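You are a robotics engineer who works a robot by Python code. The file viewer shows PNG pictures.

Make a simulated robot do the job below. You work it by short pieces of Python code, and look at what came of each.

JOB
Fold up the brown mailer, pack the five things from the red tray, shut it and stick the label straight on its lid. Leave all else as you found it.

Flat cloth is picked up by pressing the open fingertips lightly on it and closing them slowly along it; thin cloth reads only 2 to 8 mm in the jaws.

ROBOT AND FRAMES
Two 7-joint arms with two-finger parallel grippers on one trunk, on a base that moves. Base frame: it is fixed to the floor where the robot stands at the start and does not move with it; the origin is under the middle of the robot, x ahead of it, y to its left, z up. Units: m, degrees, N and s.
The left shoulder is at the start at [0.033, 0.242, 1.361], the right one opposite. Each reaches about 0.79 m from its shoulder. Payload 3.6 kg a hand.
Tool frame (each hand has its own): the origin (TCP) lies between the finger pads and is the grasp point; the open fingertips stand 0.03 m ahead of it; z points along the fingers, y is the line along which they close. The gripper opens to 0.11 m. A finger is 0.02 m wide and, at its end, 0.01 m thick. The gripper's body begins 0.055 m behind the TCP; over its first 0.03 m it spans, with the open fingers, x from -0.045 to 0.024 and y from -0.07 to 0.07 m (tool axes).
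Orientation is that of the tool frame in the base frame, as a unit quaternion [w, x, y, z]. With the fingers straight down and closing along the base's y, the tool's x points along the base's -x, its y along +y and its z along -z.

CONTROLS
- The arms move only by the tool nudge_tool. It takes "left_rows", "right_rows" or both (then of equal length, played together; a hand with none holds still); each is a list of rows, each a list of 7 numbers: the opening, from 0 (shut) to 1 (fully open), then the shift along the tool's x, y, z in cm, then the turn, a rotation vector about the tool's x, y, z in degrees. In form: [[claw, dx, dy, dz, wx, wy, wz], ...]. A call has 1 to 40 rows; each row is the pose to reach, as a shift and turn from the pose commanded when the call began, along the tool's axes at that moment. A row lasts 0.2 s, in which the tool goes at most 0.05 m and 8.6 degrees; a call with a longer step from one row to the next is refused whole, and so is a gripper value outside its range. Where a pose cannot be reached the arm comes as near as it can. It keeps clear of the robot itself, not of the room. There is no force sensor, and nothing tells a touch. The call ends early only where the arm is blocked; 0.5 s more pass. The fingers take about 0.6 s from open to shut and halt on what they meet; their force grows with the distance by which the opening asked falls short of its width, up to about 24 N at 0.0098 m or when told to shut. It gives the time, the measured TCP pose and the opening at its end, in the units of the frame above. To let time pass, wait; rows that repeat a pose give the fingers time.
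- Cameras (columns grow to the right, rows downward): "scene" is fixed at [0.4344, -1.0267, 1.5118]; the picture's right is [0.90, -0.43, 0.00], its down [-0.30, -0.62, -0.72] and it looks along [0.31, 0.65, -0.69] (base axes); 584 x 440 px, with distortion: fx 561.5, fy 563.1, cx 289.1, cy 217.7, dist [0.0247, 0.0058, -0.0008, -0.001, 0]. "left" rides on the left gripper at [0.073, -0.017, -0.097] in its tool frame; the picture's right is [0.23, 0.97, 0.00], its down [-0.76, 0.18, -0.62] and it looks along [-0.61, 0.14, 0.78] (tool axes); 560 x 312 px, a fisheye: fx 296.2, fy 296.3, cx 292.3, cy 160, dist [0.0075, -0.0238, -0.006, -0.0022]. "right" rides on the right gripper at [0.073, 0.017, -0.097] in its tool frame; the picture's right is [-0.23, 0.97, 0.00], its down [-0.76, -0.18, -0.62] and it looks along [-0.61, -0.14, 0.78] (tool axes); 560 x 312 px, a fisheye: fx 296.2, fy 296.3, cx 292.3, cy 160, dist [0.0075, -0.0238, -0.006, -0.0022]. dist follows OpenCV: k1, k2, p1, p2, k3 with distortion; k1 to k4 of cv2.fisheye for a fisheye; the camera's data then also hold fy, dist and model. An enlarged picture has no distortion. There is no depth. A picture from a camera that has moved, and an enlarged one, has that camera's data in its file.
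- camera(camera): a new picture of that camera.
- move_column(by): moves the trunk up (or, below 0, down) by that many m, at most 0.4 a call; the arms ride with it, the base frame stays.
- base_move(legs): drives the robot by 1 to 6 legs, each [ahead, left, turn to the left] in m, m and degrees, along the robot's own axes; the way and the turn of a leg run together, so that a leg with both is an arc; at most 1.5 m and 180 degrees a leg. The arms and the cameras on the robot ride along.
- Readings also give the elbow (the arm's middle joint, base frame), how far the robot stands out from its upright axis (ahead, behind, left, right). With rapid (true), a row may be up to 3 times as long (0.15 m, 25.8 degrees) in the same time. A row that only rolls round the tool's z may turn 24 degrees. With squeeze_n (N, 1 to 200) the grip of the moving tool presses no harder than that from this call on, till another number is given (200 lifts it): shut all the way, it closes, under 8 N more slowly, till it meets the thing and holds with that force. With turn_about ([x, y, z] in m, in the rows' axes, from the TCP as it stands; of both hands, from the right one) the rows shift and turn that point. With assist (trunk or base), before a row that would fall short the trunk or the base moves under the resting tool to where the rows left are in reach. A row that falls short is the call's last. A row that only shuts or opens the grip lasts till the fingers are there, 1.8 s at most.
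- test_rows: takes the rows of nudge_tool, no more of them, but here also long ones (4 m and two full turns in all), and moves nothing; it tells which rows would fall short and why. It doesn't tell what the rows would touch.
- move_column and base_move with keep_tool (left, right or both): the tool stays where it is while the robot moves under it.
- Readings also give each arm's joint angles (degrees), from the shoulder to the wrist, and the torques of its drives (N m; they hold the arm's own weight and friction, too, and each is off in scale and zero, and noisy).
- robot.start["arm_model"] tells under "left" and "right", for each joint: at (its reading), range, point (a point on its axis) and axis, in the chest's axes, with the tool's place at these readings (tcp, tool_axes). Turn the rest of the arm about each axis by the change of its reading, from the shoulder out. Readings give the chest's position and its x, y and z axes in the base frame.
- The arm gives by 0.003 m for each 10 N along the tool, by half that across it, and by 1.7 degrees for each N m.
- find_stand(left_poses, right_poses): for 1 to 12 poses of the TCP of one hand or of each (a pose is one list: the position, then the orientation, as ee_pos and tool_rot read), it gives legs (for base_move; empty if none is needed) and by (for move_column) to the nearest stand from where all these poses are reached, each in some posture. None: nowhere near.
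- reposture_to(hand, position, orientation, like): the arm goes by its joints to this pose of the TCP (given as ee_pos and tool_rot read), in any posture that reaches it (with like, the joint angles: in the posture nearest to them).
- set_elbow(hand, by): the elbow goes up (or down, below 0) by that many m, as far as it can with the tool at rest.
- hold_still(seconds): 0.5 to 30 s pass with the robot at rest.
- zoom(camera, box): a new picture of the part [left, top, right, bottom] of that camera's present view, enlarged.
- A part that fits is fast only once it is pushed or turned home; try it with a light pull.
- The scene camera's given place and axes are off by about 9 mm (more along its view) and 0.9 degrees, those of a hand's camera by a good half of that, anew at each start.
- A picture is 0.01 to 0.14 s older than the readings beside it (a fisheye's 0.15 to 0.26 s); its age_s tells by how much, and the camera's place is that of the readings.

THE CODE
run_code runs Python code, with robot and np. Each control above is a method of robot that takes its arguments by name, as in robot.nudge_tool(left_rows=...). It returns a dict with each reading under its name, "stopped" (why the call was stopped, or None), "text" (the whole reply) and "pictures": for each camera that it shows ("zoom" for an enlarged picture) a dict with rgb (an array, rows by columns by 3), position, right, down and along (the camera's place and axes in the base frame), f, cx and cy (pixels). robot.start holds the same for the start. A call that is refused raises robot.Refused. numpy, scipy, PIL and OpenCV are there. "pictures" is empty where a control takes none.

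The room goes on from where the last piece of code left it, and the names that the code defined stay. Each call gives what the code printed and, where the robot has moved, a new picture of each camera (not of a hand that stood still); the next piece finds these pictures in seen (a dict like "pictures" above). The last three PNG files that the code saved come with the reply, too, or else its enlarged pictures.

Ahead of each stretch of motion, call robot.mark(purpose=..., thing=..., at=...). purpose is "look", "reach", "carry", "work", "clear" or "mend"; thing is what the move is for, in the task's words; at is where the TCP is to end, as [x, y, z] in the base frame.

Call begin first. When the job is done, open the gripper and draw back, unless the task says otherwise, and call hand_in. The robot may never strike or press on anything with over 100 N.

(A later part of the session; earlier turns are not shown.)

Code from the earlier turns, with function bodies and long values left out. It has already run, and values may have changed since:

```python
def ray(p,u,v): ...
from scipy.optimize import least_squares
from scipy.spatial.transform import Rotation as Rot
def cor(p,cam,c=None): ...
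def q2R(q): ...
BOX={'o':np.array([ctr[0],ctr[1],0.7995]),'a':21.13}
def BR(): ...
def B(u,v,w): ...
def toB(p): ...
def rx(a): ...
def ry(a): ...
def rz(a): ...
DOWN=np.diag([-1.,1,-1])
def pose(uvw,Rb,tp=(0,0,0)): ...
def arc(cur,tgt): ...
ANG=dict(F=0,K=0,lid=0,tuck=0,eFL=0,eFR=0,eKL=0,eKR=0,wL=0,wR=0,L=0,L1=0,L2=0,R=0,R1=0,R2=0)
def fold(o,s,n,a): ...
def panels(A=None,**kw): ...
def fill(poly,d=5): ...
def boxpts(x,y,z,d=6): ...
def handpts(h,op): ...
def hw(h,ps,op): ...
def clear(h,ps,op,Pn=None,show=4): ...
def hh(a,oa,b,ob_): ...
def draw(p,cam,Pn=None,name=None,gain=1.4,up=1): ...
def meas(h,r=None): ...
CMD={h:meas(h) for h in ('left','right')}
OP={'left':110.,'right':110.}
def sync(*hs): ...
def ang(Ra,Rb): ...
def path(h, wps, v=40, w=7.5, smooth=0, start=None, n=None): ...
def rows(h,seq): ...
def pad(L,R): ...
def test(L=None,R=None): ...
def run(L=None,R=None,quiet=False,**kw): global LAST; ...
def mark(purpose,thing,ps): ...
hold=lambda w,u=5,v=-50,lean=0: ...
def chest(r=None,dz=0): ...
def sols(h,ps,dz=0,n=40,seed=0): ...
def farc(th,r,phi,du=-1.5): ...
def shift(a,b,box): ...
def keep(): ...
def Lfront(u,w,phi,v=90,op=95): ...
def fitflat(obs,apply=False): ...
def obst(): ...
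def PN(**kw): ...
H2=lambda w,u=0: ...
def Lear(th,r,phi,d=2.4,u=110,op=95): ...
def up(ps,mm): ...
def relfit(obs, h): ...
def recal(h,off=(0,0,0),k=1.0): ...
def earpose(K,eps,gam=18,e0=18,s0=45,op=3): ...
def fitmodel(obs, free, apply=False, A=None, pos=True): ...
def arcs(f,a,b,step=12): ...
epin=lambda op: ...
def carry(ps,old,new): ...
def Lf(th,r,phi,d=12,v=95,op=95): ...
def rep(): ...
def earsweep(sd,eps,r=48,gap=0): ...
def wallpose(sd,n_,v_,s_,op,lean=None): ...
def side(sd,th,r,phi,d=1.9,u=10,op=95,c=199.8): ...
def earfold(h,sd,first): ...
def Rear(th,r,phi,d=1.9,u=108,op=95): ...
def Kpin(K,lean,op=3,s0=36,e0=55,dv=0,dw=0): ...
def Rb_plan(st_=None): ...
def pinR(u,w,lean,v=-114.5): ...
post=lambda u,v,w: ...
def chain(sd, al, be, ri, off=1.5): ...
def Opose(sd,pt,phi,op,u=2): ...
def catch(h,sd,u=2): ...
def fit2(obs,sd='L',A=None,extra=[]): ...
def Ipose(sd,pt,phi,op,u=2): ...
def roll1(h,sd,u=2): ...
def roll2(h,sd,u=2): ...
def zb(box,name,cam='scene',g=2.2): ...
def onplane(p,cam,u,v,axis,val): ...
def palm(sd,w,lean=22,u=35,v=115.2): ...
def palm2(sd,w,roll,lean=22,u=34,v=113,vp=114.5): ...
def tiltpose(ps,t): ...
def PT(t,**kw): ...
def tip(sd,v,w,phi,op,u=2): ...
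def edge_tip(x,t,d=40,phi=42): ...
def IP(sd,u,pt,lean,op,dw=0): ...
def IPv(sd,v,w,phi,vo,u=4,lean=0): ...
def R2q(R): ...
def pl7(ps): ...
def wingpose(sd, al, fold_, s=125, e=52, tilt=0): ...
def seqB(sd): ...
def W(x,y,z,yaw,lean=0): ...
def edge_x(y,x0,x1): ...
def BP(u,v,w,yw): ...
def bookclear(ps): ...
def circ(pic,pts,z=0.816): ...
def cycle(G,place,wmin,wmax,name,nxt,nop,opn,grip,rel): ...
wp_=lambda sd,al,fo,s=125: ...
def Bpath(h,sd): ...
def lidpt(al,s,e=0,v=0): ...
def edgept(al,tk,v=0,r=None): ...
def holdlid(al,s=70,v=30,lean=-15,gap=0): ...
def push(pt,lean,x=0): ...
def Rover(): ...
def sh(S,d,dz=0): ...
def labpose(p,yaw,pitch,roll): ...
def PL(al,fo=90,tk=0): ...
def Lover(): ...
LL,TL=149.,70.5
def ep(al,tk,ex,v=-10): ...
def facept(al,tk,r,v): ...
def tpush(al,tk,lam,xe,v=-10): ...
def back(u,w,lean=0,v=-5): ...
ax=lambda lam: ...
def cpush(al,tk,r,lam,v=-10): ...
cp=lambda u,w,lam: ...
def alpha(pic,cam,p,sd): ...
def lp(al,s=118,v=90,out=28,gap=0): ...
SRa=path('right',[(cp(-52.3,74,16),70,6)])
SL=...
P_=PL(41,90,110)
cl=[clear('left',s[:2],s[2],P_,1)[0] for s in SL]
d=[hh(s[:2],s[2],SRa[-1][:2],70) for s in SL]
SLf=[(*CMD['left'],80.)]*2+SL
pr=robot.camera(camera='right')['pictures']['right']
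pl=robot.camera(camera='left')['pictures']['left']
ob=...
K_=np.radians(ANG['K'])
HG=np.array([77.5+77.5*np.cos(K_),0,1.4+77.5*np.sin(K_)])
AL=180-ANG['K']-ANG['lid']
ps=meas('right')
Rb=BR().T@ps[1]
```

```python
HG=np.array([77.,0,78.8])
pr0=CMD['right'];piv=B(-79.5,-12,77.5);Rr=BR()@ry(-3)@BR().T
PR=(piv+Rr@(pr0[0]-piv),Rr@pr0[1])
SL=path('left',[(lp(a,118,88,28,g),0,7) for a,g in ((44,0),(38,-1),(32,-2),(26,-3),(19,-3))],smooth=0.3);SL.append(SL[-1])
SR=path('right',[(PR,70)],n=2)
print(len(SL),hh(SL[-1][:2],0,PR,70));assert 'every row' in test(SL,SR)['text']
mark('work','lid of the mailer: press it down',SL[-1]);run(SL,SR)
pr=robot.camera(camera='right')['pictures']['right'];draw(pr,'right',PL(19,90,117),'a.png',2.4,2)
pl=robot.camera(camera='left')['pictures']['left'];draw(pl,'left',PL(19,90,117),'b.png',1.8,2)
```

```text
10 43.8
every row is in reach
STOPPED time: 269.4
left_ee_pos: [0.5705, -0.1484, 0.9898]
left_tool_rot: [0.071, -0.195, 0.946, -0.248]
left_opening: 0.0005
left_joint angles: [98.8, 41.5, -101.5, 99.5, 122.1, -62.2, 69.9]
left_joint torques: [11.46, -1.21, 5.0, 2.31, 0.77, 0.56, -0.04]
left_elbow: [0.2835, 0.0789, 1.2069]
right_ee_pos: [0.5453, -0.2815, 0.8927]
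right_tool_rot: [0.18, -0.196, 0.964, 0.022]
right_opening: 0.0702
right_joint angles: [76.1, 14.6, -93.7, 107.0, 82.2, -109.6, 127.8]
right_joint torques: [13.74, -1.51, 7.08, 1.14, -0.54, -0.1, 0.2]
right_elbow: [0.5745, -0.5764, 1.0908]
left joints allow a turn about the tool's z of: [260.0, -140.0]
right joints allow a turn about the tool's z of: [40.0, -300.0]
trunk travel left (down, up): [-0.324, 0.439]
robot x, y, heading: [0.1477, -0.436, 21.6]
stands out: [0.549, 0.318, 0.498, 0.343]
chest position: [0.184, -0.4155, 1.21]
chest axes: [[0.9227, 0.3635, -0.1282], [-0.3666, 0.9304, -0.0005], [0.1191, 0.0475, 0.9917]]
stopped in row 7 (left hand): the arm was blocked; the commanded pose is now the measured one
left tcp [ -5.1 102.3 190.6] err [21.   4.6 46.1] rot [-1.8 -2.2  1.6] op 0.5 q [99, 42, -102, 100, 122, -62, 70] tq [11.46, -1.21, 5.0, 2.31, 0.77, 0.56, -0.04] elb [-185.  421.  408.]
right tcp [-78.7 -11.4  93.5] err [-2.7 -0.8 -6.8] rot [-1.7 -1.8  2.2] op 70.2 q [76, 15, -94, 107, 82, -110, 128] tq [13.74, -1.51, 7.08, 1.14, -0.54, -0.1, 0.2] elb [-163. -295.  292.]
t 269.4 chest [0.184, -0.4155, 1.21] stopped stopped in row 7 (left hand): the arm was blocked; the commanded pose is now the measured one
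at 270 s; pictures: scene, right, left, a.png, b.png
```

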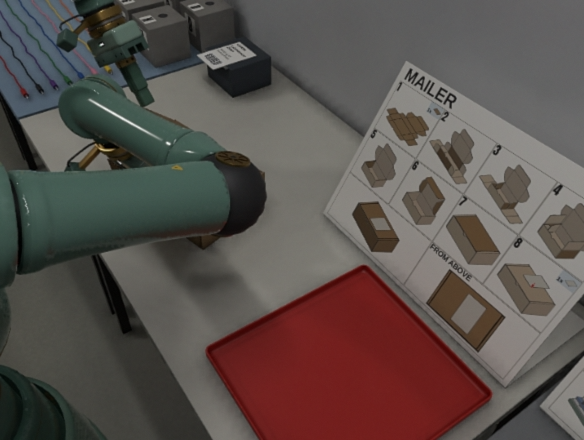

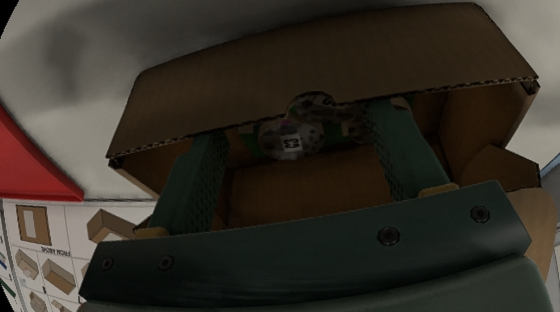

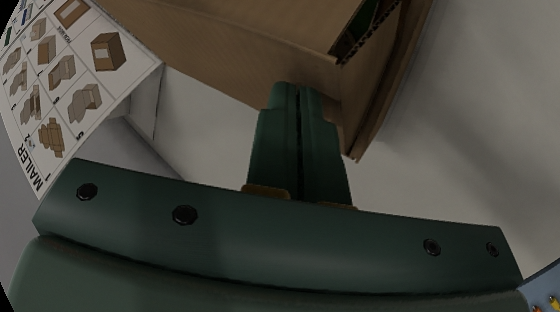

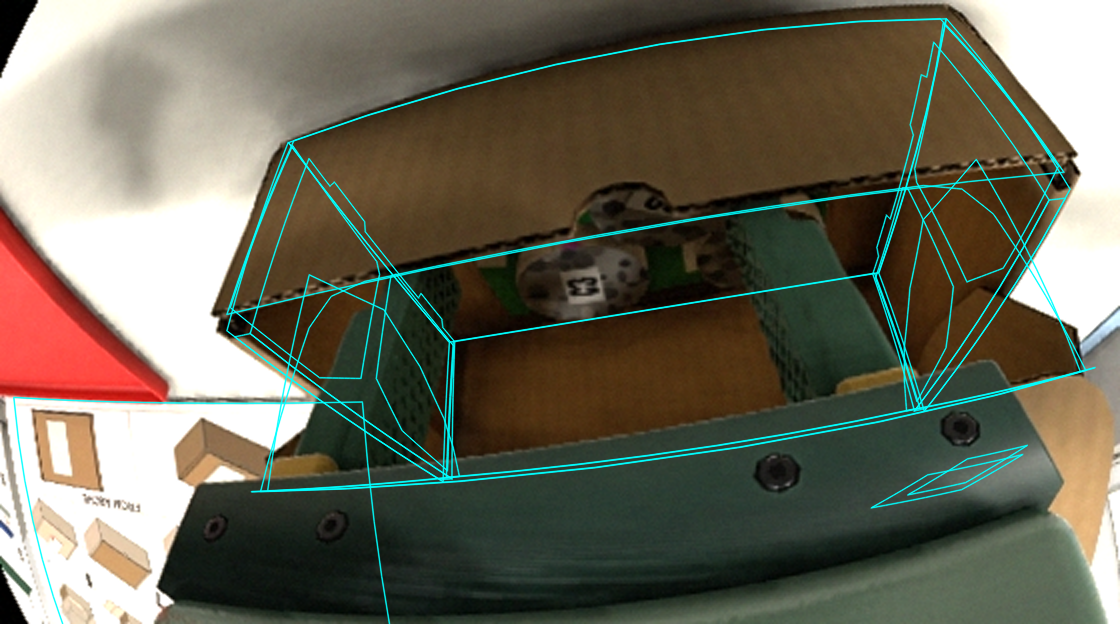

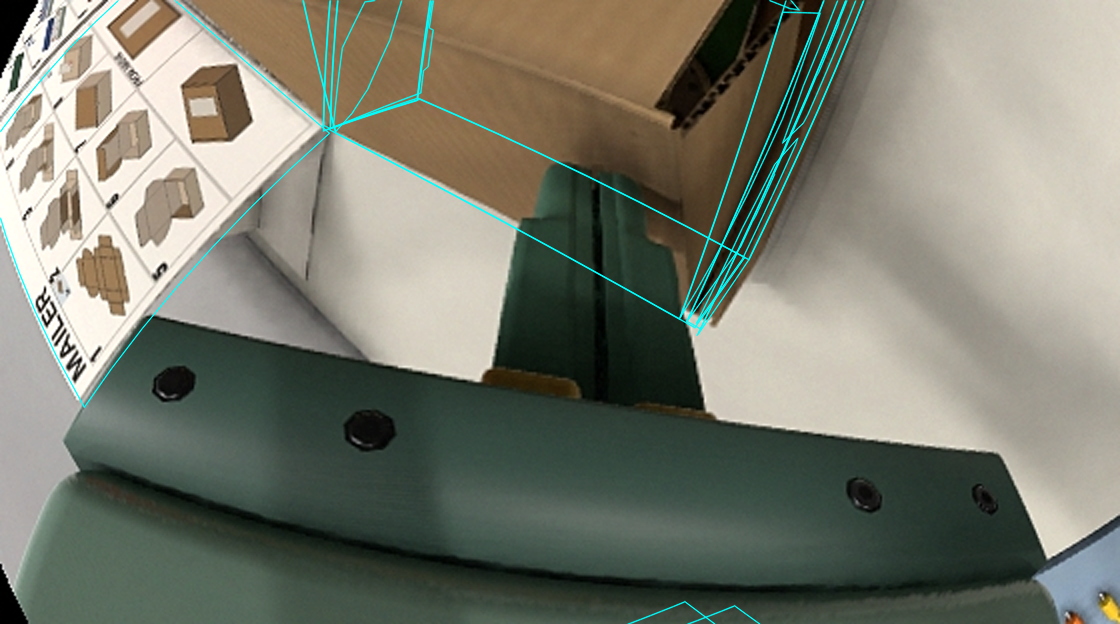

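```python
sync();OP.update(left=0.,right=70.)
pr=robot.camera(camera='right')['pictures']['right'];pl=robot.camera(camera='left')['pictures']['left']
z1=zb([420,0,560,200],'a.png','right',3.5);z2=zb([90,60,250,220],'b.png','right',3.5)
ANG.update(K=90,F=86,lid=46,tuck=100)
ob=[('F',2,pr,'right',109.5,157),('F',1,pr,'right',537,78),('F',3,pr,'right',141,74),('F',0,pr,'right',475,3),('wL',5,pr,'right',538,163),('lid',1,pl,'left',338,62.5),('K',1,pl,'left',357,160),('K',2,pl,'left',162,63)]
x=fitmodel(ob,['F','K','lid'],apply=True)
K_=np.radians(ANG['K']);HG=np.array([77.5+77.5*np.cos(K_),0,1.4+77.5*np.sin(K_)]);AL=180-ANG['K']-ANG['lid'];print(HG,AL,BOX)
ps=meas('right');Rb=BR().T@ps[1];print('corners',[(toB(ps[0])+Rb@np.array([k,y,30])).round(1) for k in (-10,10) for y in (-35,35)],np.degrees(Rot.from_matrix(Rb@DOWN.T).as_rotvec()).round(1))
draw(pr,'right',PN(),'c.png',2.2,2)
```

```text
shift [-2.93  1.5   1.48] {'F': 86.2, 'K': 92.9, 'lid': 42.7} res mm [ 1.1 -0.6 -1.2 -0.9  3.8 -3.  -3.6 -0.8 -0.4 -0.7 -0.4  0.7 -2.6 -1.7  4.1  0. ]
[73.6299  0.     78.8033] 44.43433645943768 {'o': array([ 0.6106, -0.2409,  0.7992]), 'a': np.float64(23.696921727513562)}
corners [array([-56.7, -47. ,  70. ]), array([-55.5,  23. ,  68. ]), array([-75.4, -46.9,  62.9]), array([-74.2,  23.1,  60.9])] [ -1.8 -20.8  -0.7]
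at 270 s; pictures: a.png, b.png, c.png
```

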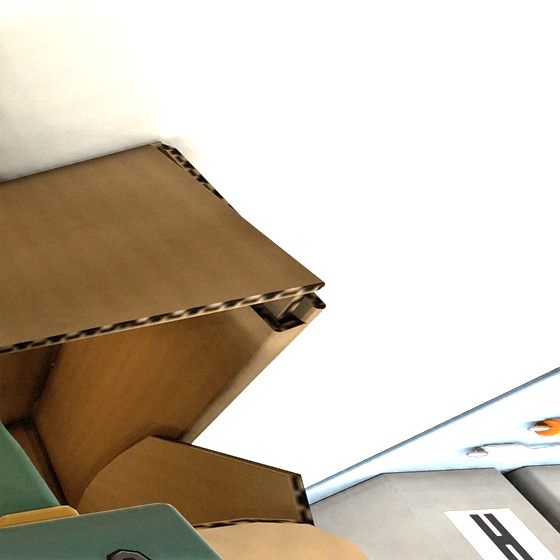

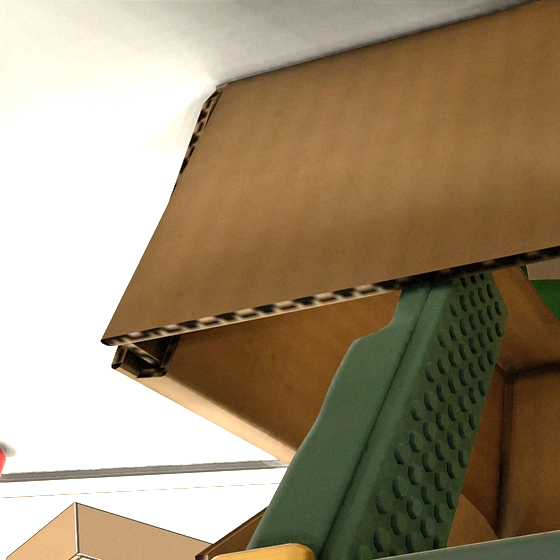

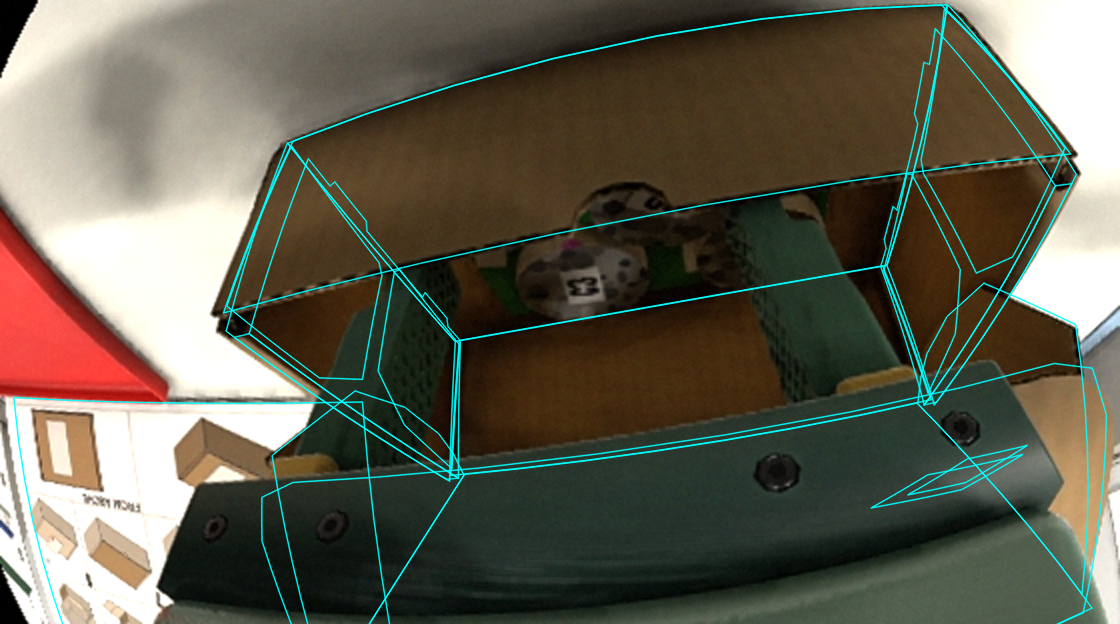

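```python
HG=np.array([76.,0,78.8])
p0,R0=CMD['right'];zax=R0[:,2]
SR=path('right',[((p0-zax*0.03,R0),70,12),((p0-zax*0.075,R0),70,16),(cp(-104,190,17),70,22),(cp(-90,212,14),70,18),(cp(-68,203,12),70,14)],smooth=0.5);SR.append(SR[-1])
SL=[(*lp(46.5,118,88,28,0),0.),(*lp(48.5,118,88,28,0),0.),(*lp(49.5,118,88,28,0),0.)]
print(toB(CMD['left'][0]),toB(SL[0][0]))
P_=PL(47.5,90,54);P_={k:P_[k] for k in ('lid','tuck','F')}
print([clear('right',s[:2],70,P_,1)[0] for s in SR],min(hh(SL[-1][:2],0,s[:2],70) for s in SR))
assert 'every row' in test(SL,SR)['text']
mark('mend','tuck flap of the lid: take it higher on its face',SR[-1]);run(SL,SR)
pr=robot.camera(camera='right')['pictures']['right'];draw(pr,'right',PL(47.5,90,54),'a.png',2.2,2)
pl=robot.camera(camera='left')['pictures']['left'];draw(pl,'left',PL(47.5,90,54),'b.png',1.8,2)
```

```text
[  0.4759 100.7737 190.6   ] [  4.7897  97.6694 194.1937]
[(-0.9, 'body', 'tuck'), (-1.1, 'body', 'tuck'), (-0.9, 'f+', 'tuck'), (-0.9, 'f+', 'tuck'), (-0.4, 'f-', 'tuck'), (-0.2, 'f-', 'tuck'), (-0.3, 'f+', 'tuck'), (6.8, 'f+', 'tuck'), (22.0, 'f+', 'tuck'), (31.2, 'f+', 'tuck'), (29.0, 'f+', 'tuck'), (22.7, 'f+', 'tuck'), (22.7, 'f+', 'tuck')] 54.6
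every row is in reach
left tcp [  9.5  95.9 197.2] err [ 0.1 -1.7 -1.1] rot [-0.1 -0.  -0.5] op 0.0 q [100, 38, -102, 95, 127, -67, 69] tq [13.63, 0.79, 6.53, 0.8, 0.22, 0.51, -0.12] elb [-161.  413.  414.]
right tcp [-82.7 -11.  232.3] err [ 1.3 -1.   2. ] rot [ 0.3  0.7 -0.7] op 70.4 q [94, 15, -84, 109, 116, -118, 130] tq [13.76, 0.33, 6.36, 0.22, -0.21, -0.15, 0.04] elb [-144. -299.  393.]
t 272.4 chest [0.1849, -0.4166, 1.2113] stopped None
at 272 s; pictures: scene, right, left, a.png, b.png
```

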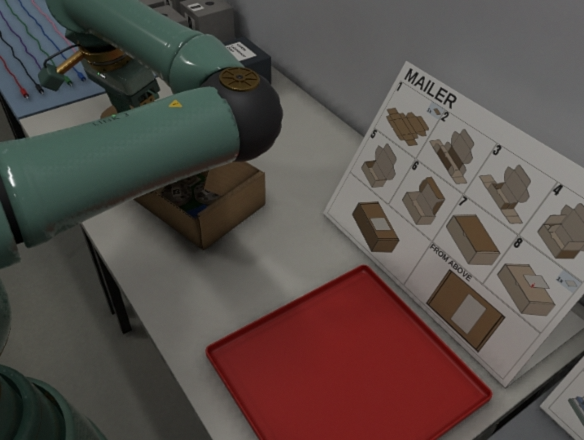

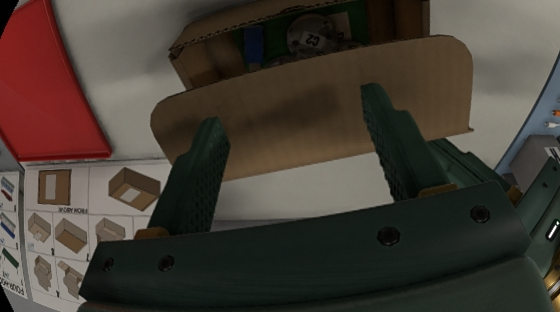

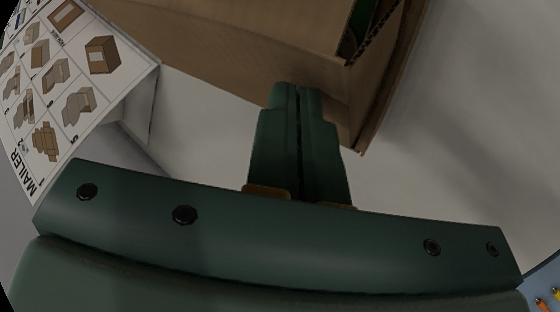

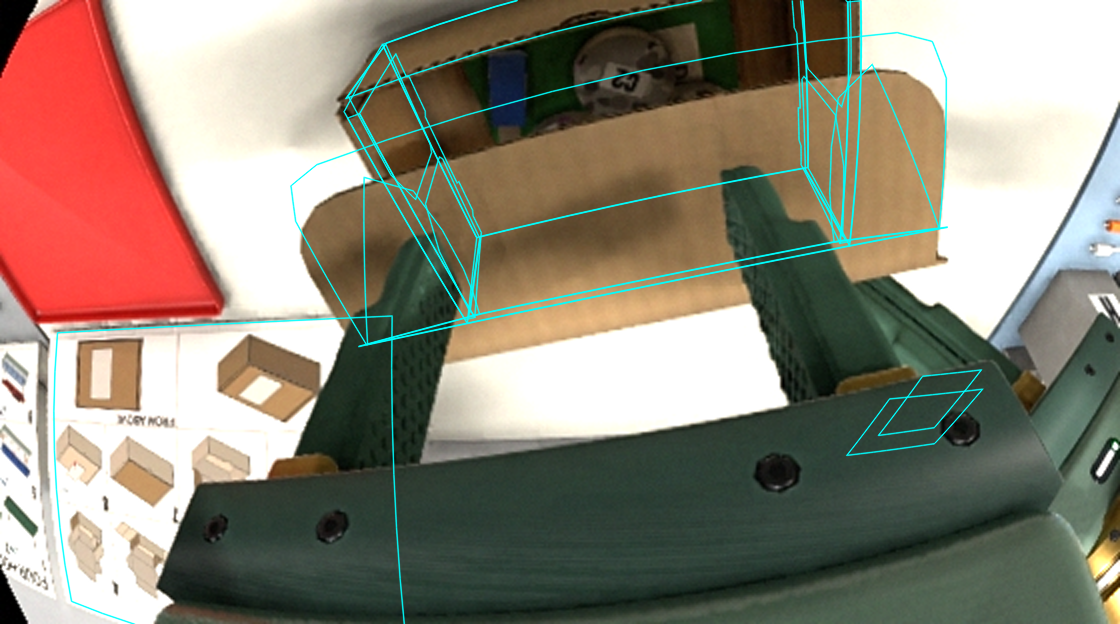

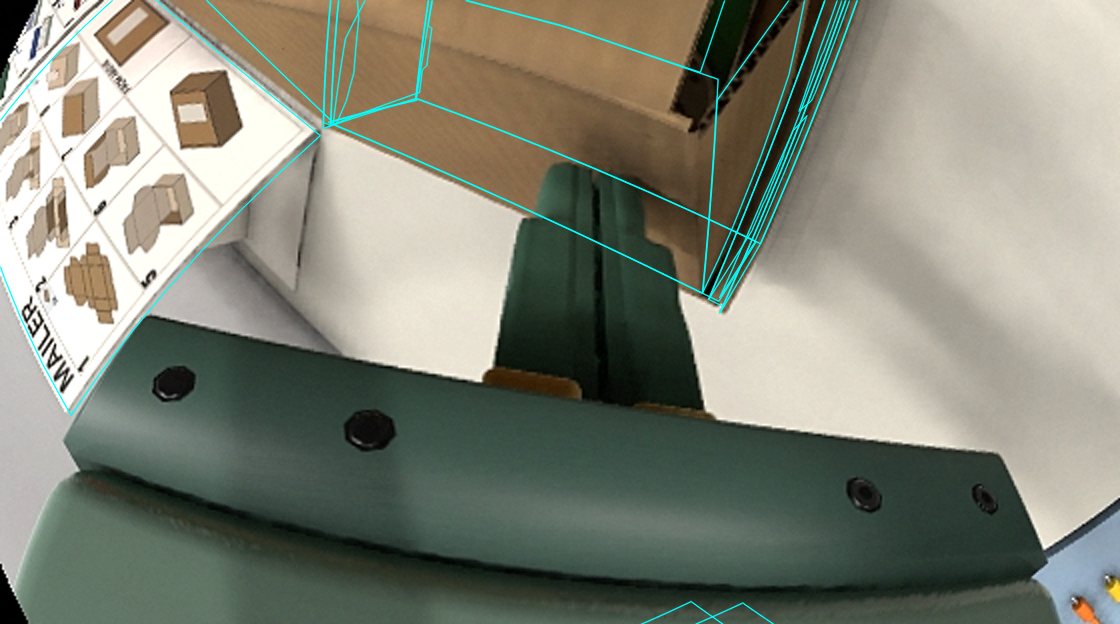

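```python
sync()
ANG.update(K=89,F=86.5,lid=42,tuck=56)
ob=[('F',2,pr,'right',171,50),('F',3,pr,'right',192,21),('lid',1,pr,'right',472,129.5),('lid',1,pl,'left',346,64),('K',1,pl,'left',361,155),('K',2,pl,'left',163,63)]
x=fitmodel(ob,['F','K','lid'],apply=True)
K_=np.radians(ANG['K']);HG=np.array([77.5+77.5*np.cos(K_),0,1.4+77.5*np.sin(K_)]);AL=180-ANG['K']-ANG['lid'];print(HG,AL)
CR=lidpt(AL,LL)
for p in ((230,79),(300,61),(400,40.5)):
    o,d=ray(cor(pr,'right'),*p);o=toB(o);d=BR().T@d
    t=least_squares(lambda t:np.linalg.norm((o+d*t[0]-CR)[[0,2]])-TL,[140]).x[0];q=o+d*t;print(q.round(1),(AL-np.degrees(np.arctan2(q[2]-CR[2],CR[0]-q[0]))).round(1))
def PL(al,fo=90,tk=0): return PN(lid=180-ANG['K']-al,wL=fo,wR=fo,tuck=tk)
draw(pr,'right',PL(AL,90,56),'a.png',2.2,2)
```

```text
shift [-1.14 -0.22  0.4 ] {'F': 86.9, 'K': 89.6, 'lid': 42.3} res mm [ 0.9 -0.4  0.  -0.   1.7 -0.6 -0.4  0.2 -2.4 -2.   0.8  1.3]
[78.0193  0.     78.8983] 48.12880163503851
[-90.7 -41.  177. ] 58.6
[-90.8  -0.9 177.5] 58.2
[-90.6  55.  176.2] 59.3
at 272 s; pictures: a.png
```

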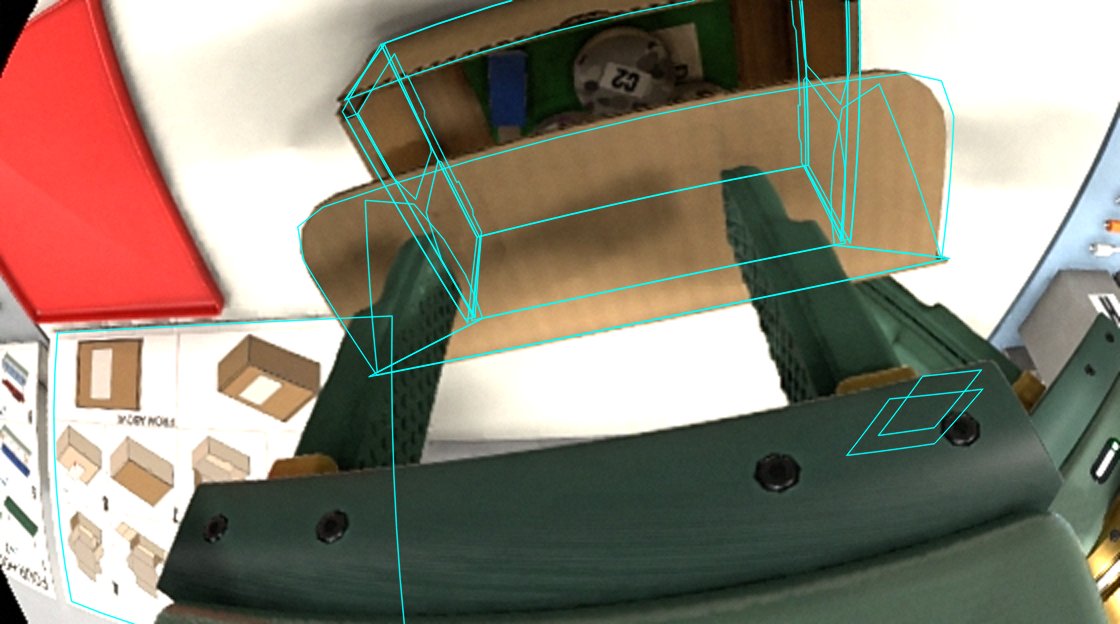

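```python
RC=42
SR=path('right',[(cpush(48,57,RC,11),70,10),(cpush(45,64,RC,11),70,7),(cpush(41.5,71,RC,11),70,7)],smooth=0.3)
SL=[(*CMD['left'],0.)]*3+path('left',[(lp(49.5,105,90,26,14),0,16),(pose((76,58,146),rx(-12)@DOWN,(0,0,30)),35,28),(back(96,100,0,0),76,26),(back(94,68),80,16),(back(89.3,62),80,4)],smooth=0.5);SL.append(SL[-1])
SL,SR=pad(SL,SR)
P_=PL(42,90,70)
cl=[clear('left',s[:2],s[2],P_,1)[0] for s in SL[3:]];d=[hh(a[:2],a[2],b[:2],70) for a,b in zip(SL,SR)];print(cl,d);assert min(d)>15
assert 'every row' in test(SL,SR)['text']
mark('work','tuck flap of the lid: bend down, back wall braced',SR[-1]);run(SL,SR)
pr=robot.camera(camera='right')['pictures']['right'];draw(pr,'right',PL(41.5,90,71),'a.png',2.2,2)
pl=robot.camera(camera='left')['pictures']['left'];draw(pl,'left',PL(41.5,90,71),'b.png',1.8,2)
```

```text
[(22.1, 'f+', 'lid'), (27.9, 'f+', 'lid'), (32.7, 'f+', 'lid'), (33.5, 'f+', 'lid'), (28.2, 'f+', 'lid'), (23.3, 'f+', 'lid'), (17.4, 'f+', 'lid'), (6.6, 'f+', 'K'), (4.4, 'f+', 'K'), (2.2, 'f+', 'K'), (-0.1, 'f+', 'K'), (-0.1, 'f+', 'K')] [54.9, 54.6, 54.5, 51.8, 40.0, 39.5, 32.6, 36.8, 42.9, 47.3, 48.6, 52.4, 53.1, 53.0, 53.0]
every row is in reach
left tcp [88.6 -3.9 91. ] err [-0.7  1.1 -1. ] rot [ 0.2  0.4 -0.1] op 79.6 q [89, -9, -110, 31, 128, -88, 68] tq [15.36, -0.49, 2.4, 0.33, 0.26, 0.05, -0.01] elb [-136.  163.  356.]
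right tcp [-85.8 -10.7 182.9] err [ 0.5 -0.7 -2.8] rot [ 0.2 -0.3 -0.2] op 70.5 q [86, 16, -86, 110, 108, -116, 128] tq [13.66, -0.44, 6.09, 0.42, -0.28, -0.28, -0.04] elb [-153. -300.  350.]
t 275.8 chest [0.185, -0.4168, 1.2112] stopped None
at 276 s; pictures: scene, right, left, a.png, b.png
```

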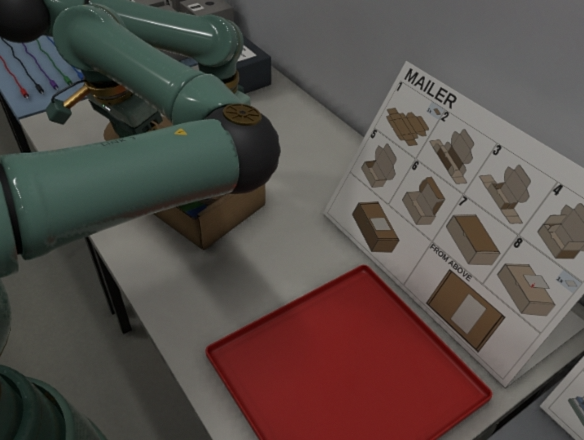

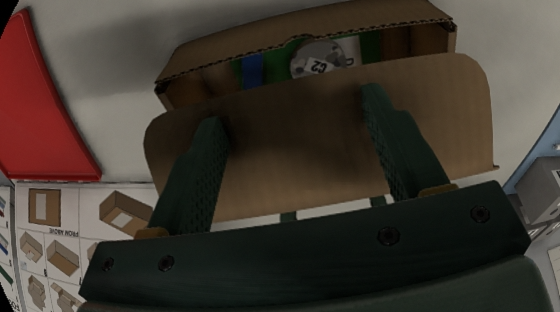

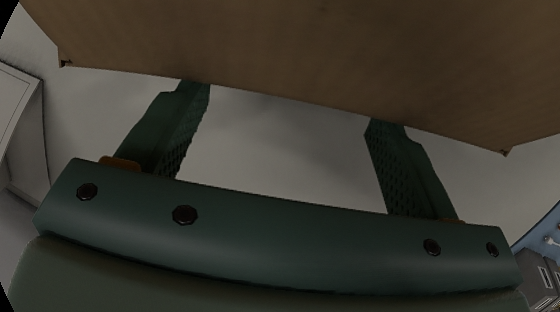

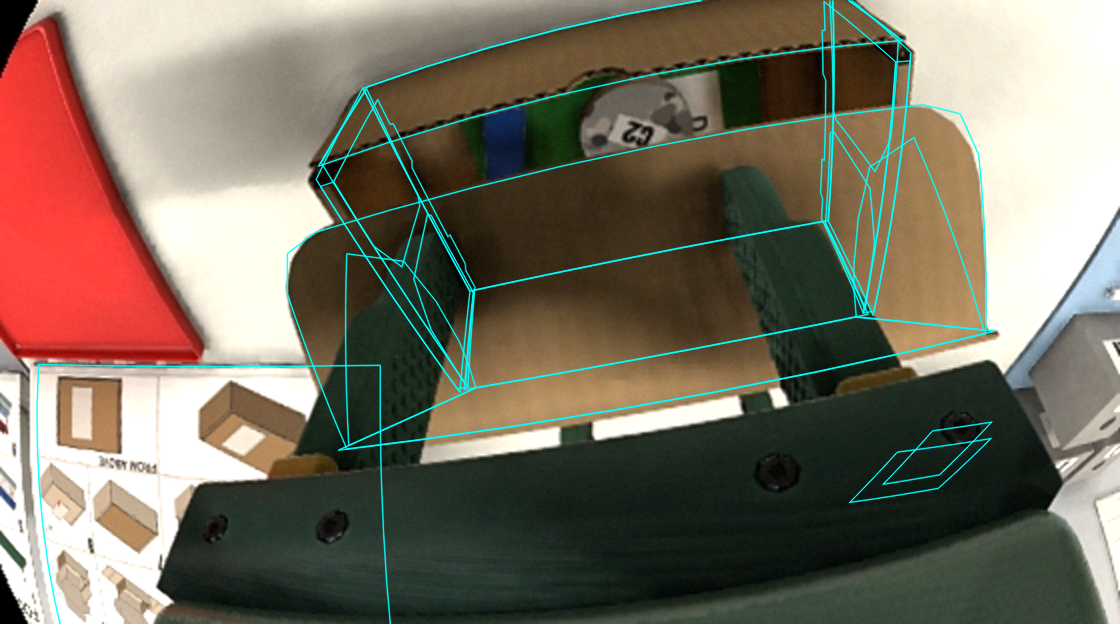

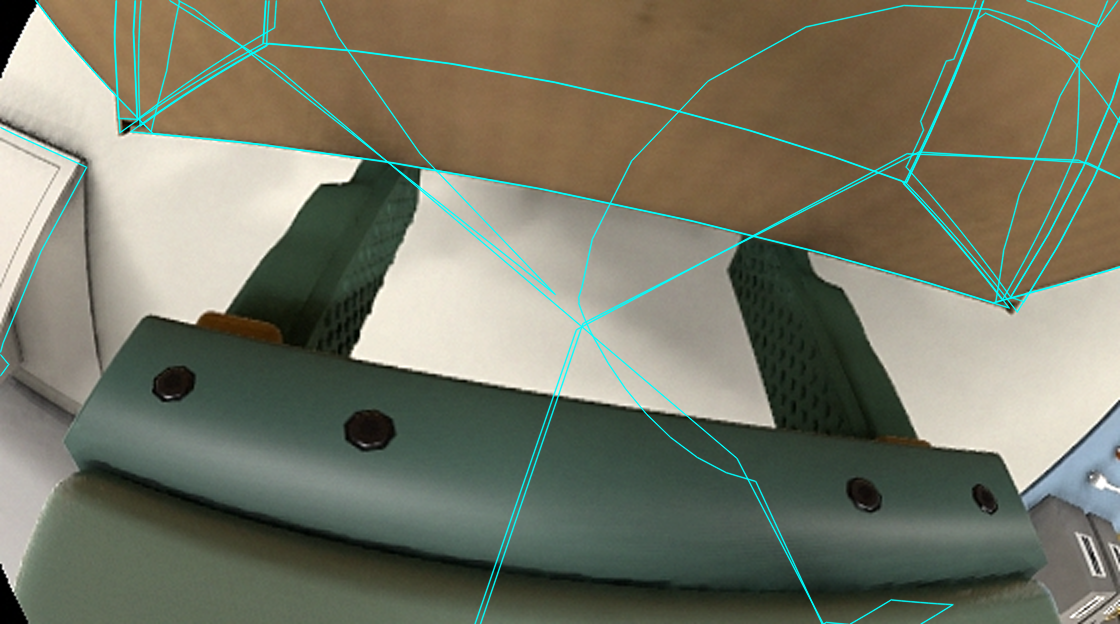

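```python
recal('right',k=0.7)
SR=path('right',[(cpush(al,tk,RC,11),70,8) for al,tk in ((38,84),(34.5,95),(31,102),(27,104),(23,104),(20,103))],smooth=0.3);SR.append(SR[-1])
print(len(SR),min(hh(CMD['left'],80,s[:2],70) for s in SR),clear('right',SR[-1][:2],70,PL(20,90,103),4))
assert 'every row' in test(R=SR)['text']
mark('work','tuck flap of the lid: guide it inside the front wall',SR[-1]);run(R=SR)
pr=robot.camera(camera='right')['pictures']['right'];draw(pr,'right',PL(20,90,103),'a.png',2.4,2)
z1=zb([400,60,560,240],'b.png','right',3.0)
```

```text
10 35.6 [(0.0, 'f+', 'tuck'), (0.1, 'f-', 'tuck'), (6.8, 'f+', 'F'), (6.8, 'f-', 'F')]
every row is in reach
left tcp [88.5 -3.7 90.6] err [-0.8  1.3 -1.4] rot [0.2 0.4 0. ] op 79.6 q [89, -9, -110, 31, 128, -88, 68] tq [15.43, -1.0, 2.81, 0.32, 0.33, 0.02, -0.04] elb [-136.  163.  356.]
right tcp [-85.1 -10.4 116.2] err [-1.  -0.4  0.3] rot [ 0.2 -0.2 -0.1] op 70.4 q [76, 15, -88, 106, 95, -112, 123] tq [14.45, -0.57, 6.25, 1.63, -0.44, -0.27, 0.06] elb [-164. -298.  300.]
t 277.9 chest [0.185, -0.4167, 1.2113] stopped None
at 278 s; pictures: scene, right, a.png, b.png
```

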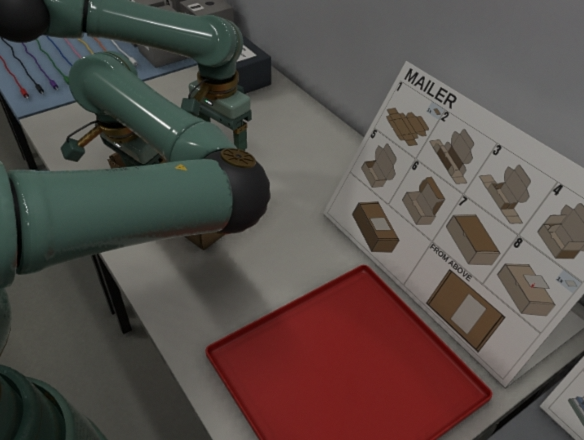

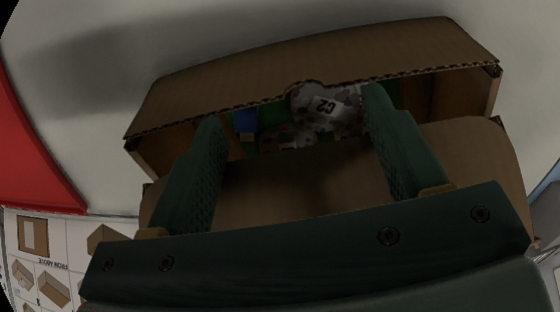

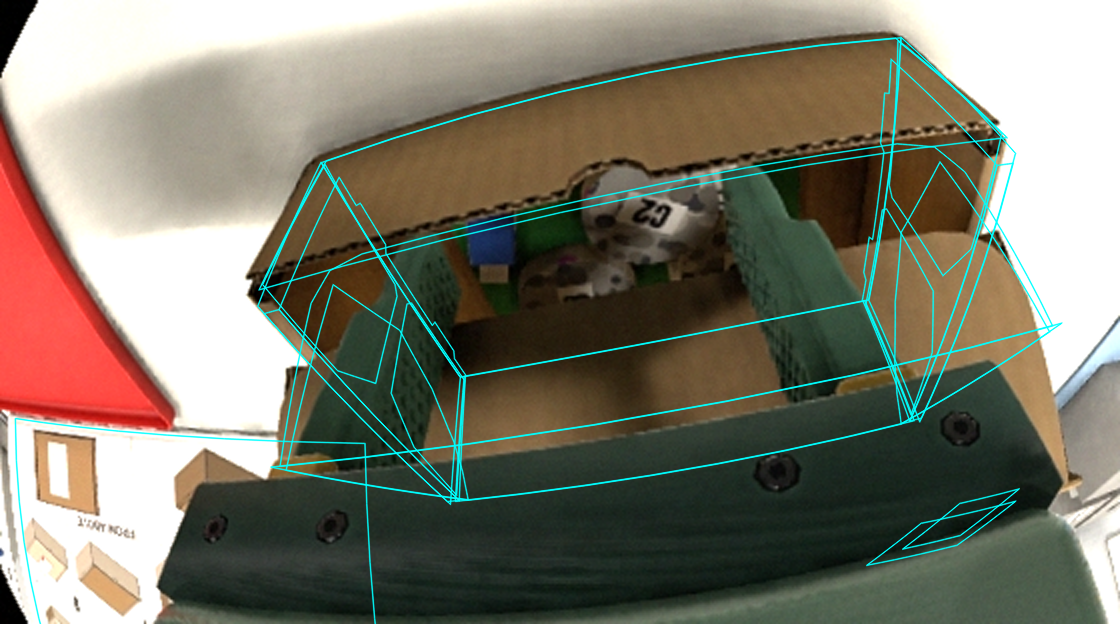

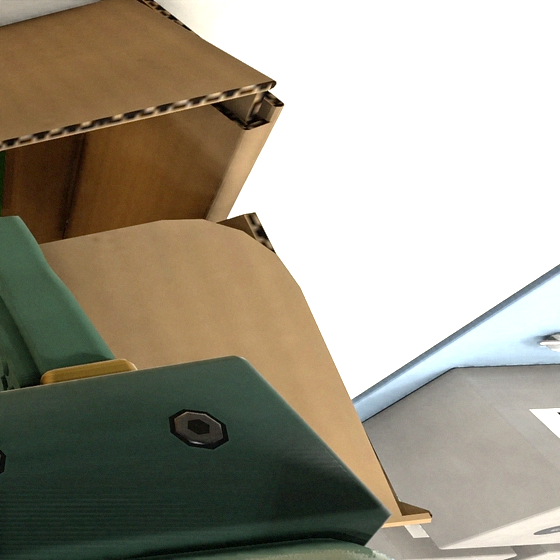

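```python
print(alpha(pr,'right',(499,116),1),alpha(pr,'right',(144,184),-1))
OPS=58.
def straddle(al,tk,r=45,v=35,lmin=12,gap=0.5):
    f=facept(al,tk,r,v);a=np.radians(al);nl=np.array([np.sin(a),0,np.cos(a)])
    lam=next(l for l in np.arange(-20,60,0.1) if (f+OPS*np.array([np.cos(np.radians(l)),0,np.sin(np.radians(l))])-HG)@nl>=1.4+gap)
    lam=max(lam,lmin)
    return pose(f,ry(-lam)@rz(90)@DOWN,(0,OPS/2,30)),lam
ps,_=straddle(42,60);Rb=BR().T@ps[1];print(Rb.round(2),[(toB(ps[0])+Rb@np.array([0,k*OPS/2,30])).round(0) for k in (1,-1)])
STK=[(42,60),(40,72),(38,85),(35,96),(31,102),(27,104),(23,104),(20,102)]
for v in (35,45,-70):
    print(v,[(round(straddle(al,tk,v=v)[1]),hh(CMD['left'],80,straddle(al,tk,v=v)[0],OPS)) for al,tk in STK])
```

```text
(np.float64(36.1), np.float64(138.9)) (np.float64(37.6), np.float64(144.9))
[[-0.   -0.98  0.21]
 [-1.    0.    0.  ]
 [-0.   -0.21 -0.98]] [array([-76.,  35., 166.]), array([-19.,  35., 178.])]
35 [(12, 25.0), (12, 25.0), (16, 23.2), (19, 15.8), (22, 11.8), (25, 14.7), (29, 22.0), (33, 30.5)]
45 [(12, 35.0), (12, 35.0), (16, 29.3), (19, 23.9), (22, 21.4), (25, 23.2), (29, 28.4), (33, 35.3)]
-70 [(12, 16.0), (12, 16.0), (16, 15.6), (19, 11.5), (22, 4.6), (25, 10.0), (29, 19.2), (33, 28.5)]
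at 278 s; pictures: none, as the robot has not moved
```

```python
VS=42
pre=straddle(44,59,v=VS)[0];pre=up(pre,24);print(toB(pre[0]))
SR=path('right',[(cp(-92,100,11),70,13),(cp(-110,120,11),70,14),(cp(-116,152,11),68,18),(pose((-122,-5,198),ry(-11)@rz(6)@DOWN,(0,0,30)),64,24),(pose((-88,22,208),ry(-11)@rz(50)@DOWN,(0,0,30)),60,24),(pre,OPS,20)],smooth=0.6);SR.append(SR[-1])
P_=PL(46,90,59);P_={k:P_[k] for k in ('lid','tuck')}
cl=[clear('right',s[:2],s[2],P_,1)[0] for s in SR[9:]];d=[hh(CMD['left'],80,s[:2],s[2]) for s in SR[8:]];print(len(SR),cl,d)
t=test(R=SR+[(*straddle(al,tk,v=VS)[0],OPS) for al,tk in STK])
```

```text
[-50.8624  42.     231.4817]
20 [(31.9, 'f-', 'tuck'), (32.1, 'f-', 'tuck'), (32.3, 'f-', 'tuck'), (32.6, 'f-', 'tuck'), (31.6, 'f-', 'tuck'), (29.0, 'f-', 'tuck'), (26.2, 'f-', 'lid'), (23.6, 'f-', 'lid'), (21.4, 'f-', 'lid'), (19.1, 'f+', 'tuck'), (19.1, 'f+', 'tuck')] [82.1, 71.9, 62.0, 52.8, 44.3, 36.0, 30.2, 24.9, 19.9, 23.5, 32.0, 32.0]
right hand would fall short: row 18, 19, 20, 21, 22, 23, 24 (row 18: the arm would meet the other arm; short by 0.008 m and 7.0 degrees; another posture of the arm reaches the last pose; with assist the robot looks for a place from which the rows are in reach)
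at 278 s; pictures: scene
```

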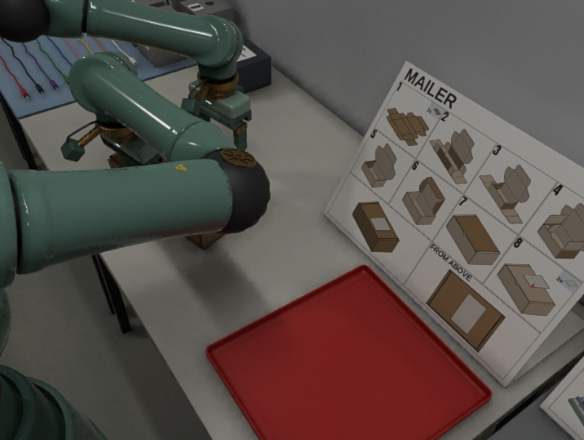

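```python
VS=-78
pre=up(straddle(44,59,v=VS)[0],24)
SR=path('right',[(cp(-92,100,11),70,13),(cp(-110,120,11),70,14),(cp(-116,152,11),68,18),(pose((-122,-20,198),ry(-11)@rz(6)@DOWN,(0,0,30)),64,24),(pose((-88,-55,208),ry(-11)@rz(50)@DOWN,(0,0,30)),60,24),(pre,OPS,20)],smooth=0.6);SR.append(SR[-1])
SL=[(*CMD['left'],80.)]*8+[(*CMD['left'],95.),(*CMD['left'],108.)]
cl=[clear('right',s[:2],s[2],P_,1)[0] for s in SR[9:]];d=[hh(CMD['left'],108,s[:2],s[2]) for s in SR[8:]];print(len(SR),cl,d)
print([hh(CMD['left'],108,straddle(al,tk,v=VS)[0],OPS) for al,tk in STK])
t=test(SL,SR+[(*straddle(al,tk,v=VS)[0],OPS) for al,tk in STK])
```

```text
20 [(31.8, 'f-', 'tuck'), (32.1, 'f-', 'tuck'), (32.3, 'f-', 'tuck'), (32.5, 'f-', 'tuck'), (31.6, 'f-', 'tuck'), (29.0, 'f-', 'tuck'), (26.2, 'f-', 'lid'), (23.6, 'f-', 'lid'), (21.4, 'f-', 'lid'), (19.1, 'f+', 'tuck'), (19.1, 'f+', 'tuck')] [84.8, 75.7, 67.2, 59.5, 52.7, 45.6, 38.1, 31.9, 27.4, 24.8, 24.0, 24.0]
[24.0, 24.0, 22.7, 15.1, 10.8, 14.0, 21.5, 30.1]
every row is in reach
at 278 s; pictures: scene
```

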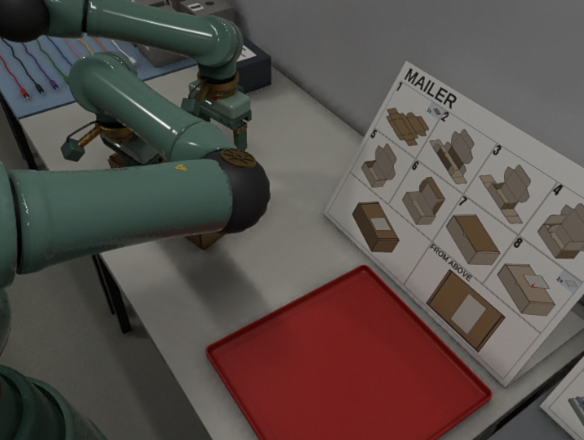

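```python
mark('mend','tuck flap of the lid: straddle its crease',SR[-1]);run(SL,SR)
pr=robot.camera(camera='right')['pictures']['right'];draw(pr,'right',PL(43,90,59),'a.png',2.0,2)
pl=robot.camera(camera='left')['pictures']['left'];draw(pl,'left',PL(43,90,59),'b.png',1.8,2)
```

```text
left tcp [87.  -4.4 90.9] err [-2.3  0.6 -1.1] rot [0.2 0.5 0. ] op 108.1 q [89, -9, -110, 31, 128, -88, 69] tq [16.1, -0.21, 2.81, -0.3, -0.11, 0.17, -0.16] elb [-134.  163.  358.]
right tcp [-50.9 -77.1 231.5] err [-0.1  0.9  0. ] rot [ 0.1 -0.1 -0. ] op 58.9 q [77, 22, -65, 110, 119, -140, 38] tq [14.42, -0.54, 5.67, 1.67, -0.19, -0.23, 0.03] elb [-173. -337.  318.]
t 282.2 chest [0.1849, -0.4167, 1.2115] stopped None
at 282 s; pictures: scene, right, left, a.png, b.png
```

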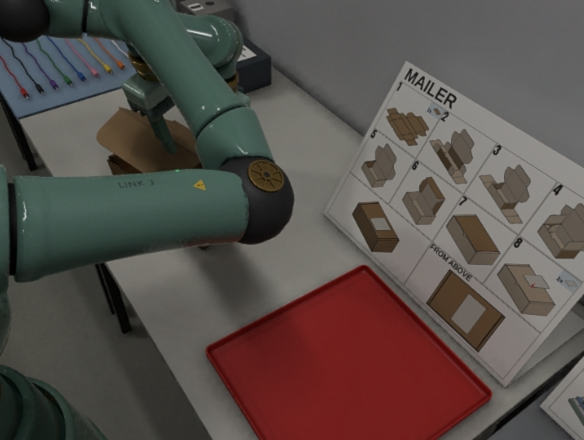

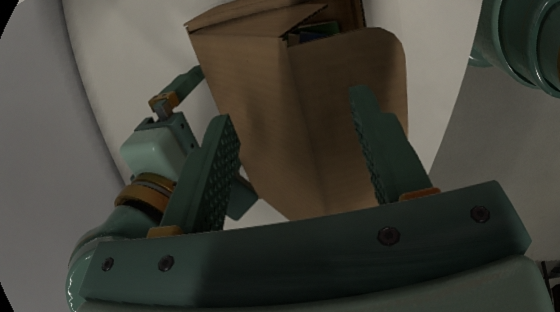

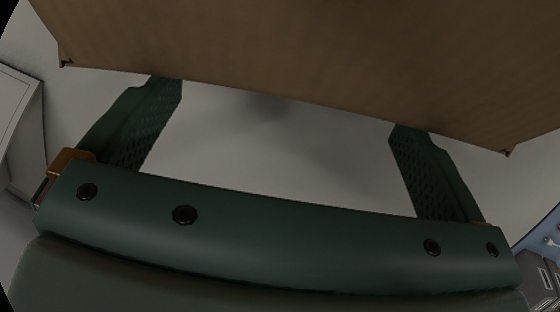

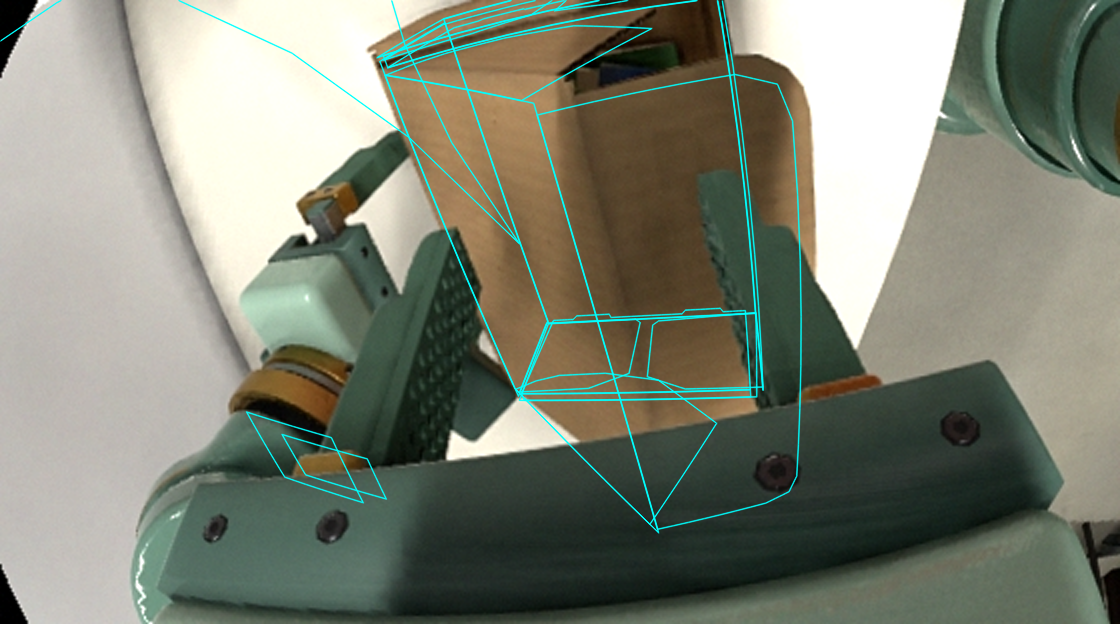

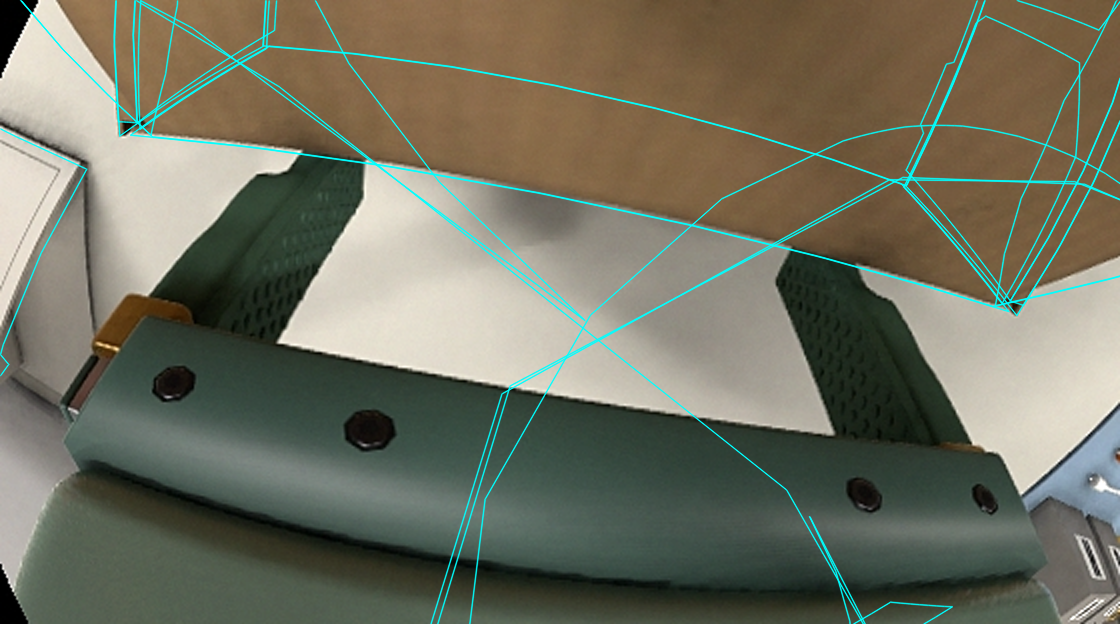

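```python
z1=zb([260,0,430,130],'a.png','right',2.2)
ANG.update(lid=52,tuck=58)
ob=[('lid',2,pr,'right',283,37),('K',2,pr,'right',186,25),('lid',1,pl,'left',999,999),('K',1,pl,'left',508,155),('K',2,pl,'left',62,65)]
ob.pop(2)
x=fitmodel(ob,['lid'],apply=True)
K_=np.radians(ANG['K']);HG=np.array([77.5+77.5*np.cos(K_),0,1.4+77.5*np.sin(K_)]);AL=180-ANG['K']-ANG['lid'];print(HG,AL)
CR=lidpt(AL,LL)
for p in ((405,62),(407,100),(407.5,125)):
    o,d=ray(cor(pr,'right'),*p);o=toB(o);d=BR().T@d
    t=least_squares(lambda t:np.linalg.norm((o+d*t[0]-CR)[[0,2]])-TL,[170]).x[0];q=o+d*t;print(q.round(1),(AL-np.degrees(np.arctan2(q[2]-CR[2],CR[0]-q[0]))).round(1))
draw(pr,'right',PL(AL,90,58),'b.png',2.0,2)
```

```text
shift [-0.85 -3.52  0.5 ] {'lid': 52.2} res mm [-0.1 -0.2  2.3  2.7 -3.4 -2.  -0.6  1.1]
[78.0193  0.     78.8983] 38.20983322894241
[-105.3  -74.2  147.1] 58.1
[-99.2 -80.8 207.8] 6.8
[-99.  -67.6 208.1] 6.5
at 282 s; pictures: a.png, b.png
```

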